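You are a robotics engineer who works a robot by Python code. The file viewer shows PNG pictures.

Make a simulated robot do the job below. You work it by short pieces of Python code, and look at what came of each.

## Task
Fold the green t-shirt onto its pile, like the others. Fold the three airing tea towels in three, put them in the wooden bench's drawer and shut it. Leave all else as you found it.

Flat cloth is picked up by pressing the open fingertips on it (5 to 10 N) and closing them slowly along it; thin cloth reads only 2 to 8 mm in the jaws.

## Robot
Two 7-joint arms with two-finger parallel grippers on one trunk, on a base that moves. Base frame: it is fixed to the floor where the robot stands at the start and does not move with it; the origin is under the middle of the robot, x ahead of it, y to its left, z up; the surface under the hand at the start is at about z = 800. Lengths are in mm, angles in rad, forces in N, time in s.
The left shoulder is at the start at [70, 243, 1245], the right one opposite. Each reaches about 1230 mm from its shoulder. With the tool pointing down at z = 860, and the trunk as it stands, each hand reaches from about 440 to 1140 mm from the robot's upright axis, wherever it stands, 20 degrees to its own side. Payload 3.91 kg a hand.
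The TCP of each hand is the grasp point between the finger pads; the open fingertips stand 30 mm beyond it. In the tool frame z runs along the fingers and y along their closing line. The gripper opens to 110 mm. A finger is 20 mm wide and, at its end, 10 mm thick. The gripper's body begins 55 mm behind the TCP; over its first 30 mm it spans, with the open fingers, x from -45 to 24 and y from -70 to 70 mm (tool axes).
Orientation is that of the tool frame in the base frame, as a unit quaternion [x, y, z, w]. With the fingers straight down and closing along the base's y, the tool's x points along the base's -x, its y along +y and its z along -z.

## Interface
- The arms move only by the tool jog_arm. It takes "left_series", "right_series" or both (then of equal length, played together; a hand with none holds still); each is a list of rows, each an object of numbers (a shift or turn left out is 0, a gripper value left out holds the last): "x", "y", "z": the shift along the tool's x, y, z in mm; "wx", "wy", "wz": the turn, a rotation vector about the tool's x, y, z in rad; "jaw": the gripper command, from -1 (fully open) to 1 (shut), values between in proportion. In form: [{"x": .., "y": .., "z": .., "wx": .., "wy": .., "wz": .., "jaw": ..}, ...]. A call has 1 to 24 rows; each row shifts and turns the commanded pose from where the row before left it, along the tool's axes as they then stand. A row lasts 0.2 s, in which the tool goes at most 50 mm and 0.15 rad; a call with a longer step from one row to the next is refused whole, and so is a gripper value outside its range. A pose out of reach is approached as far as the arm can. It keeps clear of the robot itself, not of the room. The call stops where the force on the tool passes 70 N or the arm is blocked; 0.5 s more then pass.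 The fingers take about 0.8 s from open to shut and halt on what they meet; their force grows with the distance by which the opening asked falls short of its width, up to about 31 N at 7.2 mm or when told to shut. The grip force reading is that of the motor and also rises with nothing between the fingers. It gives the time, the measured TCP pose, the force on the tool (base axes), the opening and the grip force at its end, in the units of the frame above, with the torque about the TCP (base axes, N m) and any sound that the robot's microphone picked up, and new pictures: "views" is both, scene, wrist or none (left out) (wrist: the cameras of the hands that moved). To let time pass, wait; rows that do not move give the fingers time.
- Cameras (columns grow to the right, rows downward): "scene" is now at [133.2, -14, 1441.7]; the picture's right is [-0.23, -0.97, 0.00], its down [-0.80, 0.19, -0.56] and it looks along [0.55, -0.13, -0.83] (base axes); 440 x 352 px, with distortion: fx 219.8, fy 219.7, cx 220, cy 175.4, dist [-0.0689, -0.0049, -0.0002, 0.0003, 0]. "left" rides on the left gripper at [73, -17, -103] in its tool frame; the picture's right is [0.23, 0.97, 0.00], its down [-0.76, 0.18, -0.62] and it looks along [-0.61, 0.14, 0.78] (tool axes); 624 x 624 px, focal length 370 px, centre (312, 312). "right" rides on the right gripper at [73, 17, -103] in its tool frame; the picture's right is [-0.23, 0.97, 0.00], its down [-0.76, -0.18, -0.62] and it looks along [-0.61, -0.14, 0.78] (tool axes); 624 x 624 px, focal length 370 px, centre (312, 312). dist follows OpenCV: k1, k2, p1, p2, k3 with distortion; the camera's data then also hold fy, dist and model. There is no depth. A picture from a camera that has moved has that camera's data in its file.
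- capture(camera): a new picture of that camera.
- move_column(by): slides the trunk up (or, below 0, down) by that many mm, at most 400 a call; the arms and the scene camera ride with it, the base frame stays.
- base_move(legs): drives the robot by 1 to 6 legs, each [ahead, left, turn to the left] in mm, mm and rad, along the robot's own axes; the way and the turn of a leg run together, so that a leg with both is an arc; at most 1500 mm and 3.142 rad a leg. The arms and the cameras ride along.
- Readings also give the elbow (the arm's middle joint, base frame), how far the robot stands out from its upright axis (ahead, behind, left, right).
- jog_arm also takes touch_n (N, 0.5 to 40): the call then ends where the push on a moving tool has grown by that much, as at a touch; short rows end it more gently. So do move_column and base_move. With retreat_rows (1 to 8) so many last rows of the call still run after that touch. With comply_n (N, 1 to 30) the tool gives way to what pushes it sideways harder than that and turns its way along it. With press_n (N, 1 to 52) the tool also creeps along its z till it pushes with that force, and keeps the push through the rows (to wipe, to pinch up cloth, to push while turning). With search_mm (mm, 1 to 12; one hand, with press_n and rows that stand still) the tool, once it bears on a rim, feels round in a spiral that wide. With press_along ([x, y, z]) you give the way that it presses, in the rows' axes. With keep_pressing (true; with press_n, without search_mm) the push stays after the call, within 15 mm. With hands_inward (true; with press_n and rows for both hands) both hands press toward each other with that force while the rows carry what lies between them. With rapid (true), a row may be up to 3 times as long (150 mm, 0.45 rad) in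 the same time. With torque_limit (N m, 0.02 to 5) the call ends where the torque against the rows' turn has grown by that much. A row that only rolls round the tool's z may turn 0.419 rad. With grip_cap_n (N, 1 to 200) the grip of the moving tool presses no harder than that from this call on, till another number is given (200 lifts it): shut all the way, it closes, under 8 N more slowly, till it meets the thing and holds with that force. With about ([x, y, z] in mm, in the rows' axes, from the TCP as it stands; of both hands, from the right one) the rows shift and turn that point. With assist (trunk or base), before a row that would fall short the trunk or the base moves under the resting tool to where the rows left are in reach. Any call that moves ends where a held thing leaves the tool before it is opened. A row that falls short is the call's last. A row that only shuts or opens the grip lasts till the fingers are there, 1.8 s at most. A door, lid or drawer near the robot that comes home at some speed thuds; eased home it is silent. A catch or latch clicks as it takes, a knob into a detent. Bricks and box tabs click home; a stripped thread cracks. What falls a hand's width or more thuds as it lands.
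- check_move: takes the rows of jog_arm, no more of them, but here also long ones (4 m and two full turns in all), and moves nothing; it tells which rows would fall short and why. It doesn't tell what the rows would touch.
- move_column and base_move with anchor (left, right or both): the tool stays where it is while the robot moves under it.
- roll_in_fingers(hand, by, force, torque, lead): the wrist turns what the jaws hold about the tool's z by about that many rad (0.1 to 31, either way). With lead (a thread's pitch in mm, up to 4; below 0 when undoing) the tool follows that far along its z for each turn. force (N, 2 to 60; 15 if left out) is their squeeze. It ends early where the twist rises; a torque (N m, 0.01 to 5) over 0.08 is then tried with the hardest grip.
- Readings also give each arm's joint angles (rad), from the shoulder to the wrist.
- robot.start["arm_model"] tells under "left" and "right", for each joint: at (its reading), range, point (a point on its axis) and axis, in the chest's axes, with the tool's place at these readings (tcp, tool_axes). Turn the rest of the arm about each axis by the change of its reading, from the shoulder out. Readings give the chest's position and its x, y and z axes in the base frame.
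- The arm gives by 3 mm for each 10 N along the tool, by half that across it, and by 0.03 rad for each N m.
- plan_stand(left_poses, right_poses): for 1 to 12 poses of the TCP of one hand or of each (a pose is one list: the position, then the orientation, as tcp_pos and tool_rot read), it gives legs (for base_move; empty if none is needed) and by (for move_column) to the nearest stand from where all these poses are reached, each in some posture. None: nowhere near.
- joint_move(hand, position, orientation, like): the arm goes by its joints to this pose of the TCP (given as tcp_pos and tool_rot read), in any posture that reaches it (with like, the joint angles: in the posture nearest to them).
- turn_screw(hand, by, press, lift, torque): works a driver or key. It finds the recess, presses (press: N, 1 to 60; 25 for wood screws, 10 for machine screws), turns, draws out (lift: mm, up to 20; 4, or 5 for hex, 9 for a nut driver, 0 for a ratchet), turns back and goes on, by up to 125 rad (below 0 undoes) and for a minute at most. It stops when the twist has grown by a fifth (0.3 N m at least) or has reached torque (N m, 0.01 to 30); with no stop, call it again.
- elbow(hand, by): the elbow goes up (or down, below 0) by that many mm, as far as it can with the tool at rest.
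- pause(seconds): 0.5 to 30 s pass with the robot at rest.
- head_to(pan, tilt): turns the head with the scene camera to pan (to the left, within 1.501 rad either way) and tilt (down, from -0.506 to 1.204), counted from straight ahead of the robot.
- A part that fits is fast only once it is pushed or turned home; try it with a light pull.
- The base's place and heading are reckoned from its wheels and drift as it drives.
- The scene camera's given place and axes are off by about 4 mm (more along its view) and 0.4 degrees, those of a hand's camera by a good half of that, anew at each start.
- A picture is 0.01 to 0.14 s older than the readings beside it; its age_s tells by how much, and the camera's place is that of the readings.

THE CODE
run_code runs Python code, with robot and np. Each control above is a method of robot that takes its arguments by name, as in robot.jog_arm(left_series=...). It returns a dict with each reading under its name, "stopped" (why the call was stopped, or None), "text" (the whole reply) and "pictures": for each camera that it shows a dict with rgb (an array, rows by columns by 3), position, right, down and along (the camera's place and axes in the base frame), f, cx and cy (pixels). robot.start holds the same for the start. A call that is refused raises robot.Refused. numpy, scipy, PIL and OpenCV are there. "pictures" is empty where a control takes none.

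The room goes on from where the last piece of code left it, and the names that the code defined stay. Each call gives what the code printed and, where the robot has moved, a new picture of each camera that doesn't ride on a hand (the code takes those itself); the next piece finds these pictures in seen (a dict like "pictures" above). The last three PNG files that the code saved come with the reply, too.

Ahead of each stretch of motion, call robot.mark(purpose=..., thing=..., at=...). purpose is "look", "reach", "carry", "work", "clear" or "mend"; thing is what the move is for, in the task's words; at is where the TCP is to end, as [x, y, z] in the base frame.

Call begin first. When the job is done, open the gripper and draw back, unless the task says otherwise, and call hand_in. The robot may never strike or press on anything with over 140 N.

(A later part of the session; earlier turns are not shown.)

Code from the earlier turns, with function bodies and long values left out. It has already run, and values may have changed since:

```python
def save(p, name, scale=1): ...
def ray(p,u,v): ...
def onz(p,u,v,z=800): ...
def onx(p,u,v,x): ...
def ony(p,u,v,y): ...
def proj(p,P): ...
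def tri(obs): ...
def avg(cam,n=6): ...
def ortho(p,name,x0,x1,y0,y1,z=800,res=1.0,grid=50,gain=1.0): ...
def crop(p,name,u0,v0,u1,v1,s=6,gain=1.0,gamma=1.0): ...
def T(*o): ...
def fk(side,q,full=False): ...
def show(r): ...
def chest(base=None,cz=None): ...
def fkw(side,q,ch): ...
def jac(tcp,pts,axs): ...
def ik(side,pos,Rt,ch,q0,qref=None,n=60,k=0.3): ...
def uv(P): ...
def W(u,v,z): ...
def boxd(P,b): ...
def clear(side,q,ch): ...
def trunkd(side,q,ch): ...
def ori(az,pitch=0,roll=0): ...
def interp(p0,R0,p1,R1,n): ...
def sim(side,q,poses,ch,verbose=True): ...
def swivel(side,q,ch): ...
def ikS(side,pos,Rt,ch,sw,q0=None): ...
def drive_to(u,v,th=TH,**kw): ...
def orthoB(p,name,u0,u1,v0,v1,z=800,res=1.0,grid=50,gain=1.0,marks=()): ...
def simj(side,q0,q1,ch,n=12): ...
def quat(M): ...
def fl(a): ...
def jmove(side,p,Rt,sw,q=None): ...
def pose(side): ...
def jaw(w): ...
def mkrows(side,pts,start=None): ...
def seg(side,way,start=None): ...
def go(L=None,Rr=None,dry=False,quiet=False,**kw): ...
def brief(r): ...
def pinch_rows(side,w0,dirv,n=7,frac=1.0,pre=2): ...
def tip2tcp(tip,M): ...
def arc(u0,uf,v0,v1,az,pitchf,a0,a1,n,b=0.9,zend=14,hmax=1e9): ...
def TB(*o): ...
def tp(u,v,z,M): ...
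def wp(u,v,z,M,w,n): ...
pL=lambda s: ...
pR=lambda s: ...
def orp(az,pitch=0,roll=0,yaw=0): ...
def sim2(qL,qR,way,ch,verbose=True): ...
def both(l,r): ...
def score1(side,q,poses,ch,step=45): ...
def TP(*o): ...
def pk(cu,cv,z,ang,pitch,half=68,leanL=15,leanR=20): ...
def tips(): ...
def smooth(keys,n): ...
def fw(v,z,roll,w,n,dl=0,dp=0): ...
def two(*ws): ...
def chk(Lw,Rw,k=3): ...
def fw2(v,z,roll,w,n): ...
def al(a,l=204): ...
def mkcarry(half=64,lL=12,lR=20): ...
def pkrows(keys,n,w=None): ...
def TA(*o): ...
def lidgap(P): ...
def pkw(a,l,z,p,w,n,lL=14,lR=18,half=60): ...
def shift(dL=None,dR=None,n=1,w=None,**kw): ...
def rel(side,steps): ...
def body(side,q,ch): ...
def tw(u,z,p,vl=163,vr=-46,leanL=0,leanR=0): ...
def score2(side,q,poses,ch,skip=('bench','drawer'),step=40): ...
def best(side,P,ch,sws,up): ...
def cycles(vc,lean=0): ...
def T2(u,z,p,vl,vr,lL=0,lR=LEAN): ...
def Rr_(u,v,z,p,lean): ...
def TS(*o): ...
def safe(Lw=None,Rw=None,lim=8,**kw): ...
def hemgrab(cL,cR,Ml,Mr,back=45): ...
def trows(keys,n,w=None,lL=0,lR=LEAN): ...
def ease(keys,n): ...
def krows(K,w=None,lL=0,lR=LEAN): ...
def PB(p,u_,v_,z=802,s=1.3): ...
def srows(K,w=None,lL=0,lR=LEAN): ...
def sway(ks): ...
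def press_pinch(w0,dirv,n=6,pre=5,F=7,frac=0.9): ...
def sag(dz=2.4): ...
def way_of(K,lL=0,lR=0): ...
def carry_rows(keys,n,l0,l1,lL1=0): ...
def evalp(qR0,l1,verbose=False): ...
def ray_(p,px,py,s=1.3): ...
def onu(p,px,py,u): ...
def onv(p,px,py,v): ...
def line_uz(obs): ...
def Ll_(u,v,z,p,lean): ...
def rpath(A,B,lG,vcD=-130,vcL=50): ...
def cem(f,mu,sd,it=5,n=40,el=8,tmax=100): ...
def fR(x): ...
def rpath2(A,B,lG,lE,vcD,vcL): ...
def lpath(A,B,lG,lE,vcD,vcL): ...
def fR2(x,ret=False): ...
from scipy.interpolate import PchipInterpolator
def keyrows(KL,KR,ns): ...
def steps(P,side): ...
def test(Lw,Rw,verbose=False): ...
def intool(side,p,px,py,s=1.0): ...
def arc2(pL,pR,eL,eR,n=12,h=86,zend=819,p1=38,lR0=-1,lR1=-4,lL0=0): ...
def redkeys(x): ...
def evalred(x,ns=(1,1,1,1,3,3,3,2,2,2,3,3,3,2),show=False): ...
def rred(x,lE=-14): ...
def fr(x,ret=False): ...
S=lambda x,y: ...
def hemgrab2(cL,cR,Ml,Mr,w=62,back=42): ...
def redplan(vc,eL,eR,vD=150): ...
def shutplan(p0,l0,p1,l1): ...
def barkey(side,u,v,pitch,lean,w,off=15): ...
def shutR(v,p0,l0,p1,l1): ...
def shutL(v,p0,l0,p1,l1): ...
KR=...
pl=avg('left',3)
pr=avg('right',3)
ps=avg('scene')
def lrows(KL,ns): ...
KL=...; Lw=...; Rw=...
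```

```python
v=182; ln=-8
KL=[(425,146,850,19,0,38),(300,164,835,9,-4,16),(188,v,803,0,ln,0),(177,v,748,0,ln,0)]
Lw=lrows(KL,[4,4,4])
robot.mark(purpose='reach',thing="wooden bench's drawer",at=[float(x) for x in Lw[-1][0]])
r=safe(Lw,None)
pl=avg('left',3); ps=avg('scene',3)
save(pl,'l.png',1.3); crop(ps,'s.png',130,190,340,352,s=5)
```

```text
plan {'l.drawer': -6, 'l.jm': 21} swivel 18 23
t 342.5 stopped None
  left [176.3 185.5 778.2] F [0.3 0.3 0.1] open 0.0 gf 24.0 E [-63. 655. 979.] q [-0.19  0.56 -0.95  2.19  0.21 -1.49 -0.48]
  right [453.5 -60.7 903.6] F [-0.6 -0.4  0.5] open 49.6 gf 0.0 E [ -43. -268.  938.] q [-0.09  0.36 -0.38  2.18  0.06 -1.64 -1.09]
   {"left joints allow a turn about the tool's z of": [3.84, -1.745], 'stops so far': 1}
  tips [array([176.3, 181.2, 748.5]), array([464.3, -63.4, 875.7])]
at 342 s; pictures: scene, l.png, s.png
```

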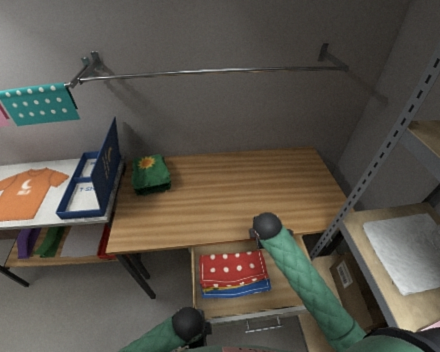

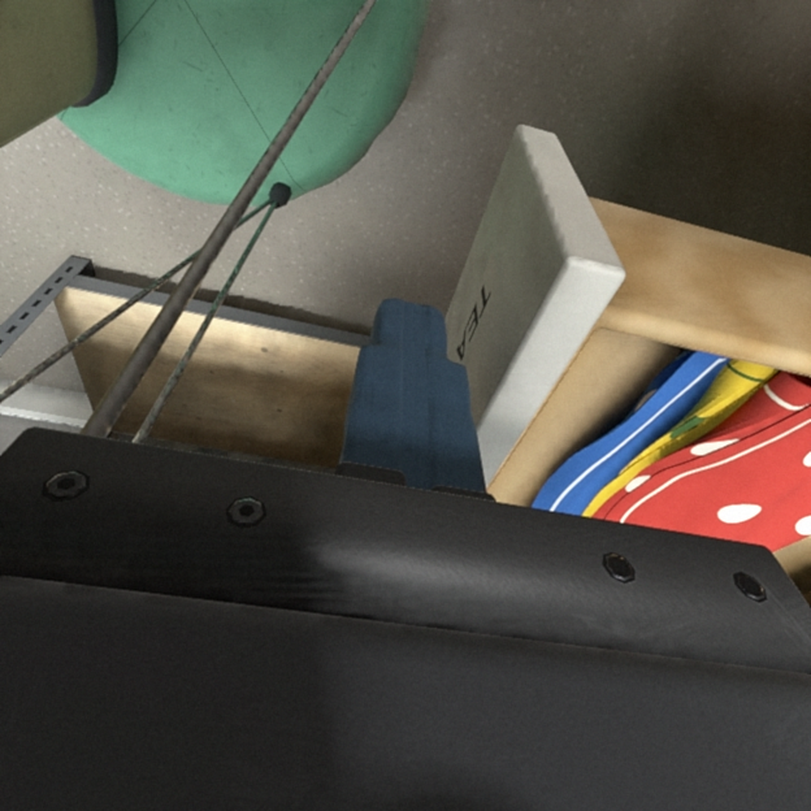

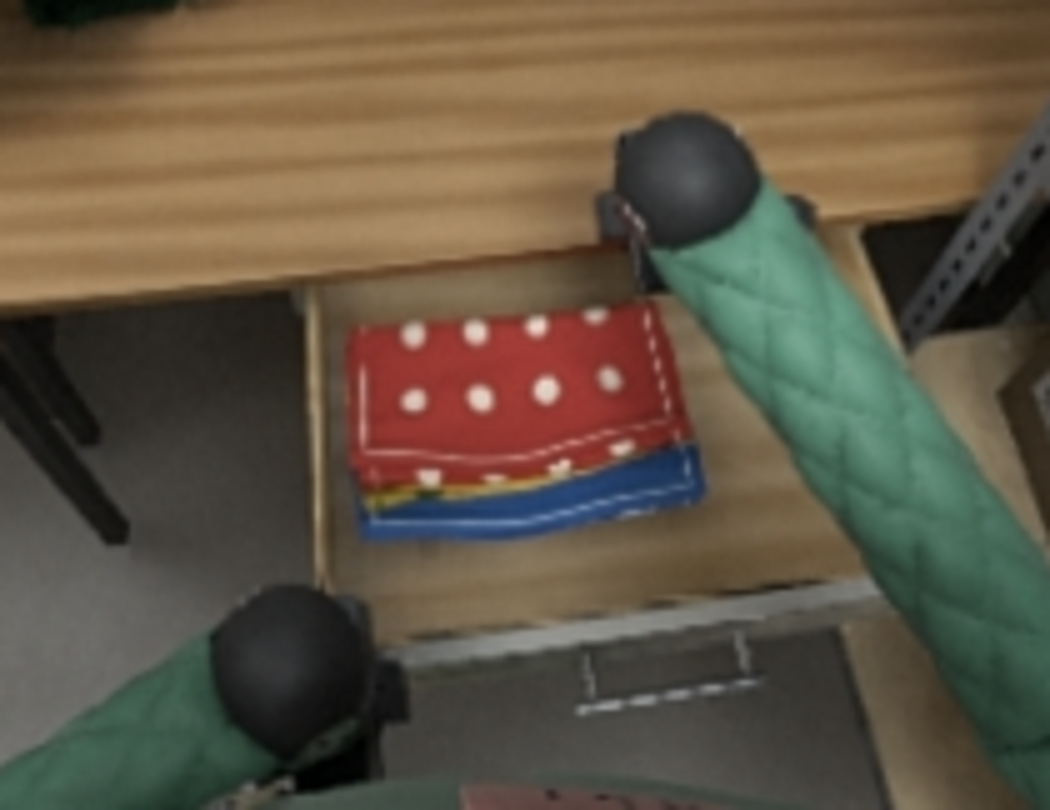

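```python
n=18; t=np.arange(1,n+1)/n; s=t-np.sin(2*np.pi*t)/(2*np.pi)*0.8
Lw=[Ll_(177+(466-177)*a,v,748-2*a,27*min(1,max(0,(a-0.05)/0.85)),ln)+(0,) for a in s]
test(Lw,[pose('right')+(None,)]*n)
robot.mark(purpose='work',thing="wooden bench's drawer",at=[float(x) for x in Ll_(485,v,746,27,ln)[0]])
r=safe(Lw,None)
Lw=rel('left',[((30,0,0),8,0)])
r=go(Lw,None,touch_n=9); print(tips()); print(r['text'][:900])
pl=avg('left',3); pr=avg('right',3); ps=avg('scene',3)
save(pl,'l.png',1.3); save(pr,'r.png',1.3); crop(ps,'s.png',130,190,340,352,s=5)
```

```text
{'l.bench': 4, 'l.drawer': -6, 'l.trunk': 26, 'l.jm': 31, 'r.shelf': 36, 'r.jm': 32} sw 35 22 [ 0.09  0.49 -0.88  1.94  0.06 -1.23 -0.58] [-0.09  0.36 -0.38  2.19  0.06 -1.66 -1.1 ] steps (27, np.float64(0.055)) (0, np.float64(0.0)) 18
plan {'l.bench': 4, 'l.drawer': -6} swivel 35 22
t 346.6 stopped None
  left [452.4 185.5 772.1] F [-2.6  0.6 -0.1] open 0.0 gf 24.1 E [ 71. 619. 963.] q [ 0.09  0.49 -0.88  1.94  0.06 -1.22 -0.59]
  right [453.4 -60.9 903.1] F [-0.5 -0.1  0.6] open 49.6 gf 0.0 E [ -44. -269.  938.] q [-0.09  0.36 -0.38  2.18  0.06 -1.64 -1.09]
   {"left joints allow a turn about the tool's z of": [3.84, -1.745], 'stops so far': 1}
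  tips [array([465.7, 181.1, 745.6]), array([464.3, -63.5, 875.2])]
t 348.5 stopped stopped in row 7 (left hand): the force on the tool changed by as much as was asked; the commanded pose now lies on the row's line, as far along as the tool got
  left [470.1 185.3 772.1] F [-2.5  0.5 -0.8] open 0.0 gf 23.8 E [ 83. 615. 963.] q [ 0.11  0.48 -0.88  1.91  0.08 -1.22 -0.6 ]
  right [454.  -60.8 902.8] F [-0.7 -0.4  0.6] open 49.6 gf 0.0 E [ -43. -268.  938.] q [-0.09  0.36 -0.38  2.18  0.06 -1.64 -1.09]
   {"left joints allow a turn about the tool's z of": [3.84, -1.745], 'heard': 'thud', 'stops so far': 1, 'stopped in row 7 (left hand)': "the force on the tool changed by as much as was asked; the commanded pose now lies on the row's line, as far along as the tool got"}
[array([483.3, 181. , 745.6]), array([464.9, -63.4, 874.9])]
t: 348.5
left_tcp_pos: [483.4, 147.0, 772.1]
left_tool_rot: [0.726, 0.644, 0.104, 0.216]
left_force: [-2.5, 0.7, -0.8]
left_torque: [-0.03, 0.19, -0.02]
left_opening: 0.0
left_gripper_force: 23.8
left_joint angles: [0.112, 0.48, -0.876, 1.911, 0.082, -1.215, -0.599]
left_elbow: [132.0, 606.0, 963.0]
right_tcp_pos: [447.7, -97.0, 902.8]
right_tool_rot: [-0.658, 0.729, -0.164, 0.094]
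right_force: [-0.7, -0.3, 0.6]
right_torque: [0.05, -0.06, 0.03]
right_opening: 49.6
right_gripper_force: 0.0
right_joint angles: [-0.094, 0.361, -0.382, 2.182, 0.058, -1.642, -1.093]
right_elbow: [-64.0, -264.0, 938.0]
left joints allow a turn about the tool's z of: [3.84, -1.745]
trunk travel left (down, up): [-895.0, 45.0]
robot x, y, heading: [-72.8, 159.3, -0.12]
stands out: [590.0, 270.0, 560.0, 510.0]
chest position: [-63.7, 158.9, 1449.3]
chest axes: [[0.993, -0.1181, -0.0048], [0.1181, 0.993, 0.0], [0
at 349 s; pictures: scene, l.png, r.png, s.png
```

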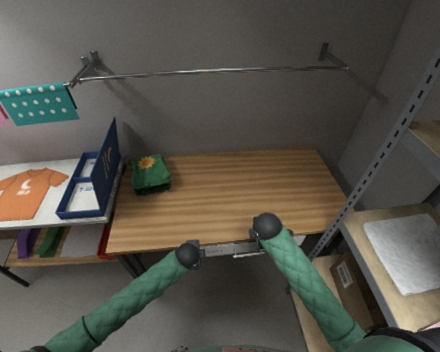

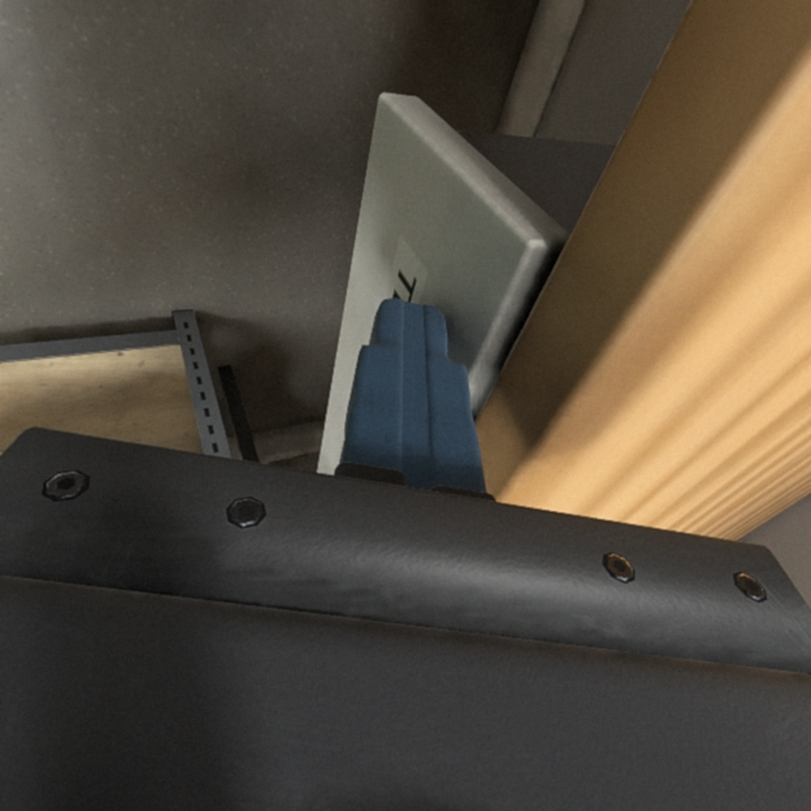

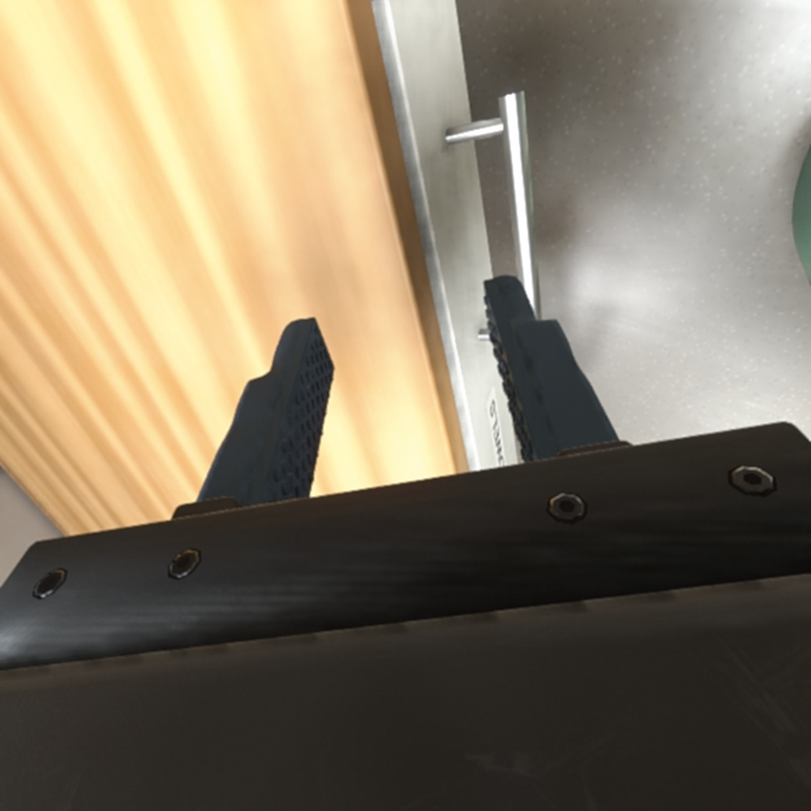

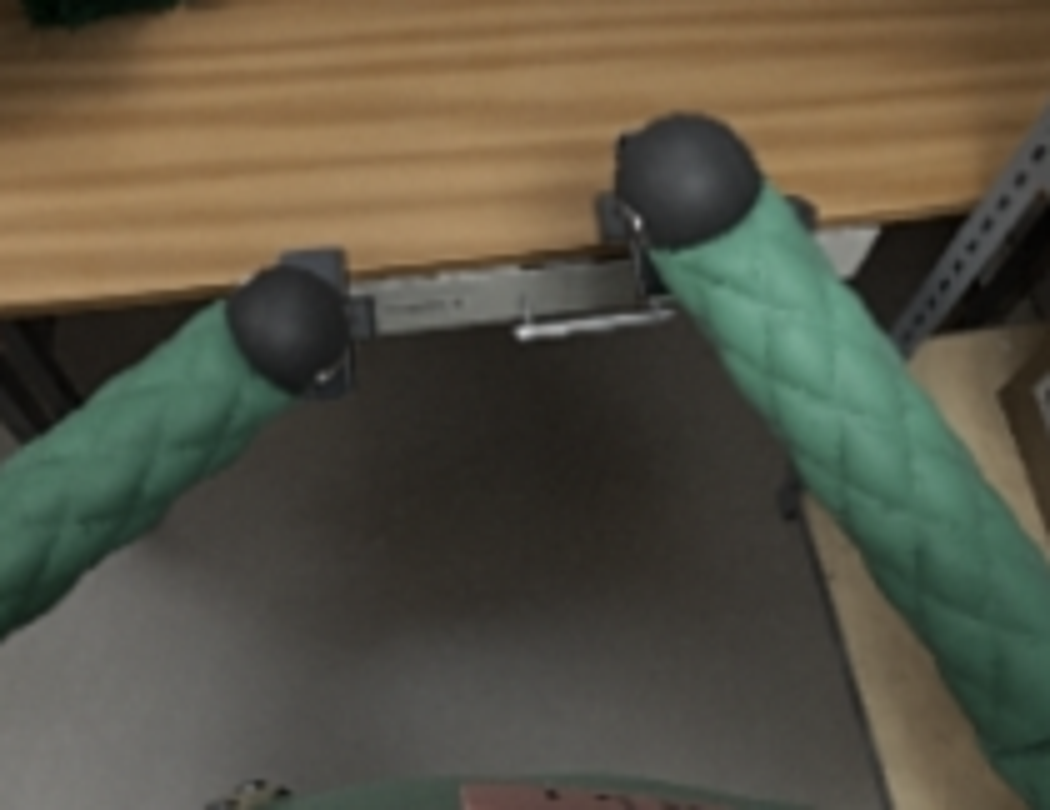

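```python
print('bar',PB(pr,513,100,725),PB(pr,527,260,725),'front top',PB(pr,386,5,768),PB(pr,440,300,768))
Lw=lrows([(483,181,746,27,ln,0),(445,186,765,26,ln,30),(410,205,850,24,-5,70),(405,215,885,23,-4,80)],[2,3,2])
robot.mark(purpose='clear',thing="wooden bench's drawer",at=[float(x) for x in Lw[-1][0]])
r=safe(Lw,None)
pl=avg('left',3); pr=avg('right',3); ps=avg('scene',8)
print('bar after',PB(pr,513,100,725))
save(ps,'s.png',2.6); crop(ps,'p.png',115,140,190,210,s=12,gain=1.3); save(pr,'r.png',1.3)
```

```text
bar [ 457.2 -107.5] [458.1 -28.2] front top [ 494.1 -153.1] [497.4 -26. ]
plan {'l.bench': 1, 'l.drawer': -6, 'l.jm': 23} swivel 35 22
t 350.4 stopped None
  left [392.9 217.5 912. ] F [ 1.  -0.1 -0.2] open 79.7 gf 0.1 E [ 68. 652. 979.] q [ 0.08  0.55 -0.84  2.27  0.11 -1.6  -0.56]
  right [453.5 -60.5 903.1] F [-0.5 -0.6  0.7] open 49.6 gf 0.1 E [ -44. -268.  938.] q [-0.09  0.36 -0.38  2.18  0.06 -1.64 -1.09]
   {"left joints allow a turn about the tool's z of": [3.84, -1.92], 'stops so far': 1}
  tips [array([404.7, 215.7, 884.5]), array([464.3, -63.2, 875.2])]
bar after [ 456.8 -107.1]
at 350 s; pictures: scene, s.png, p.png, r.png
```

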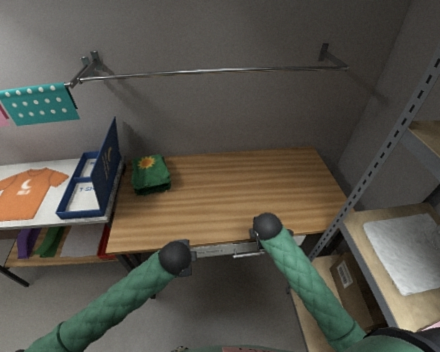

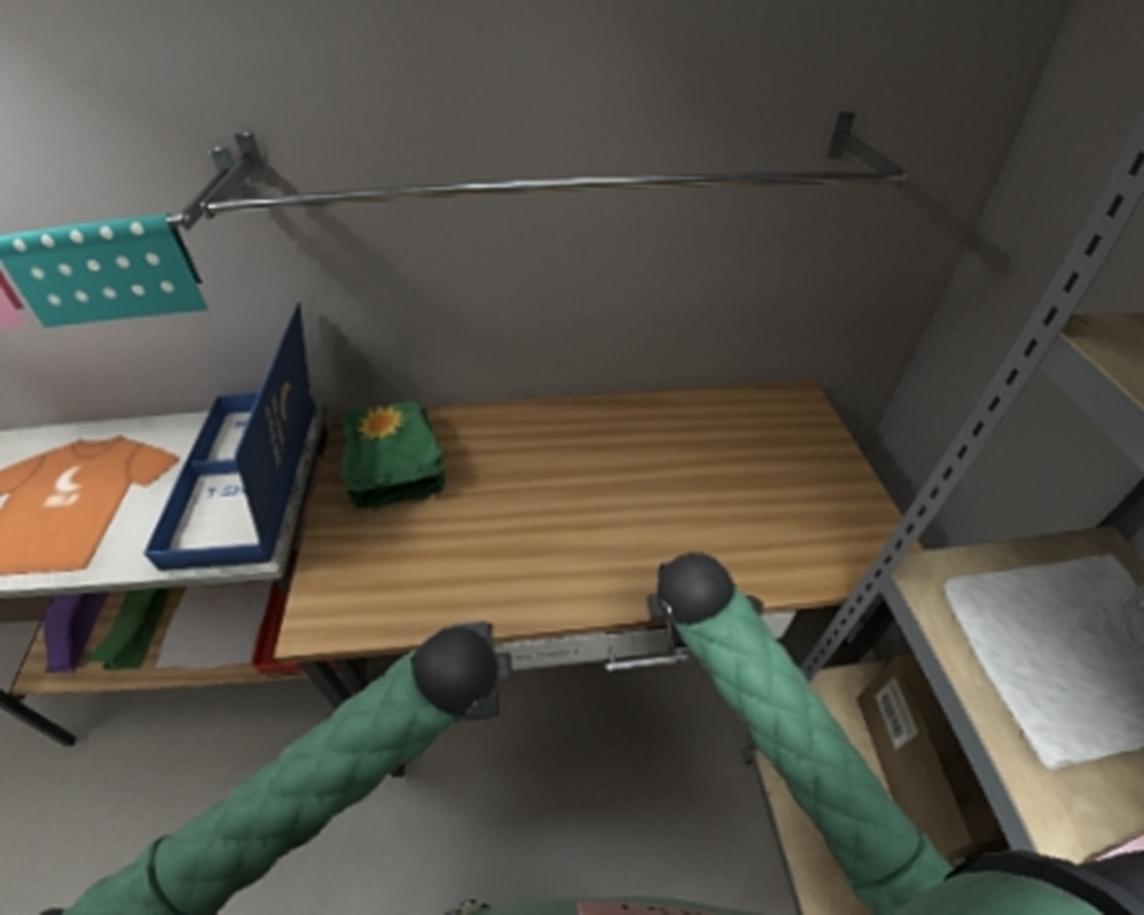

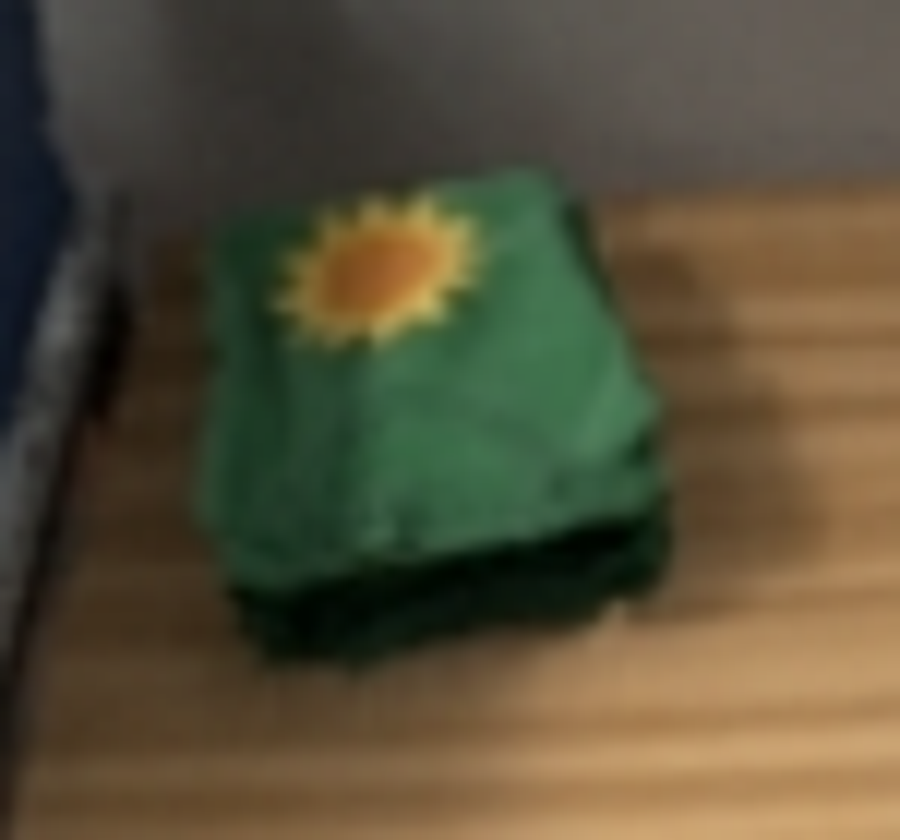

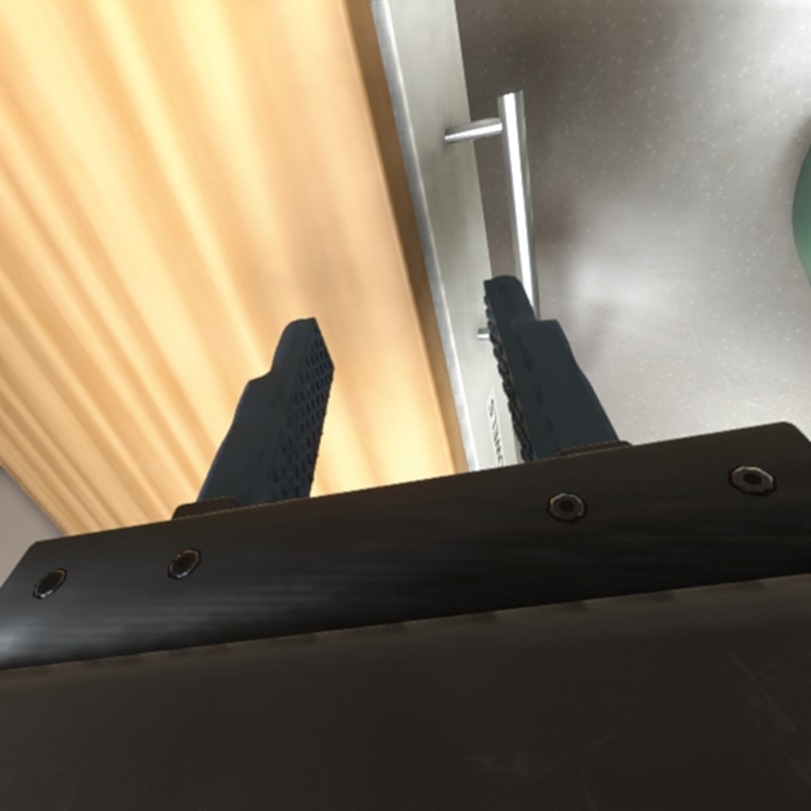

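Request:
hand_in()

```text
Handed in.
```

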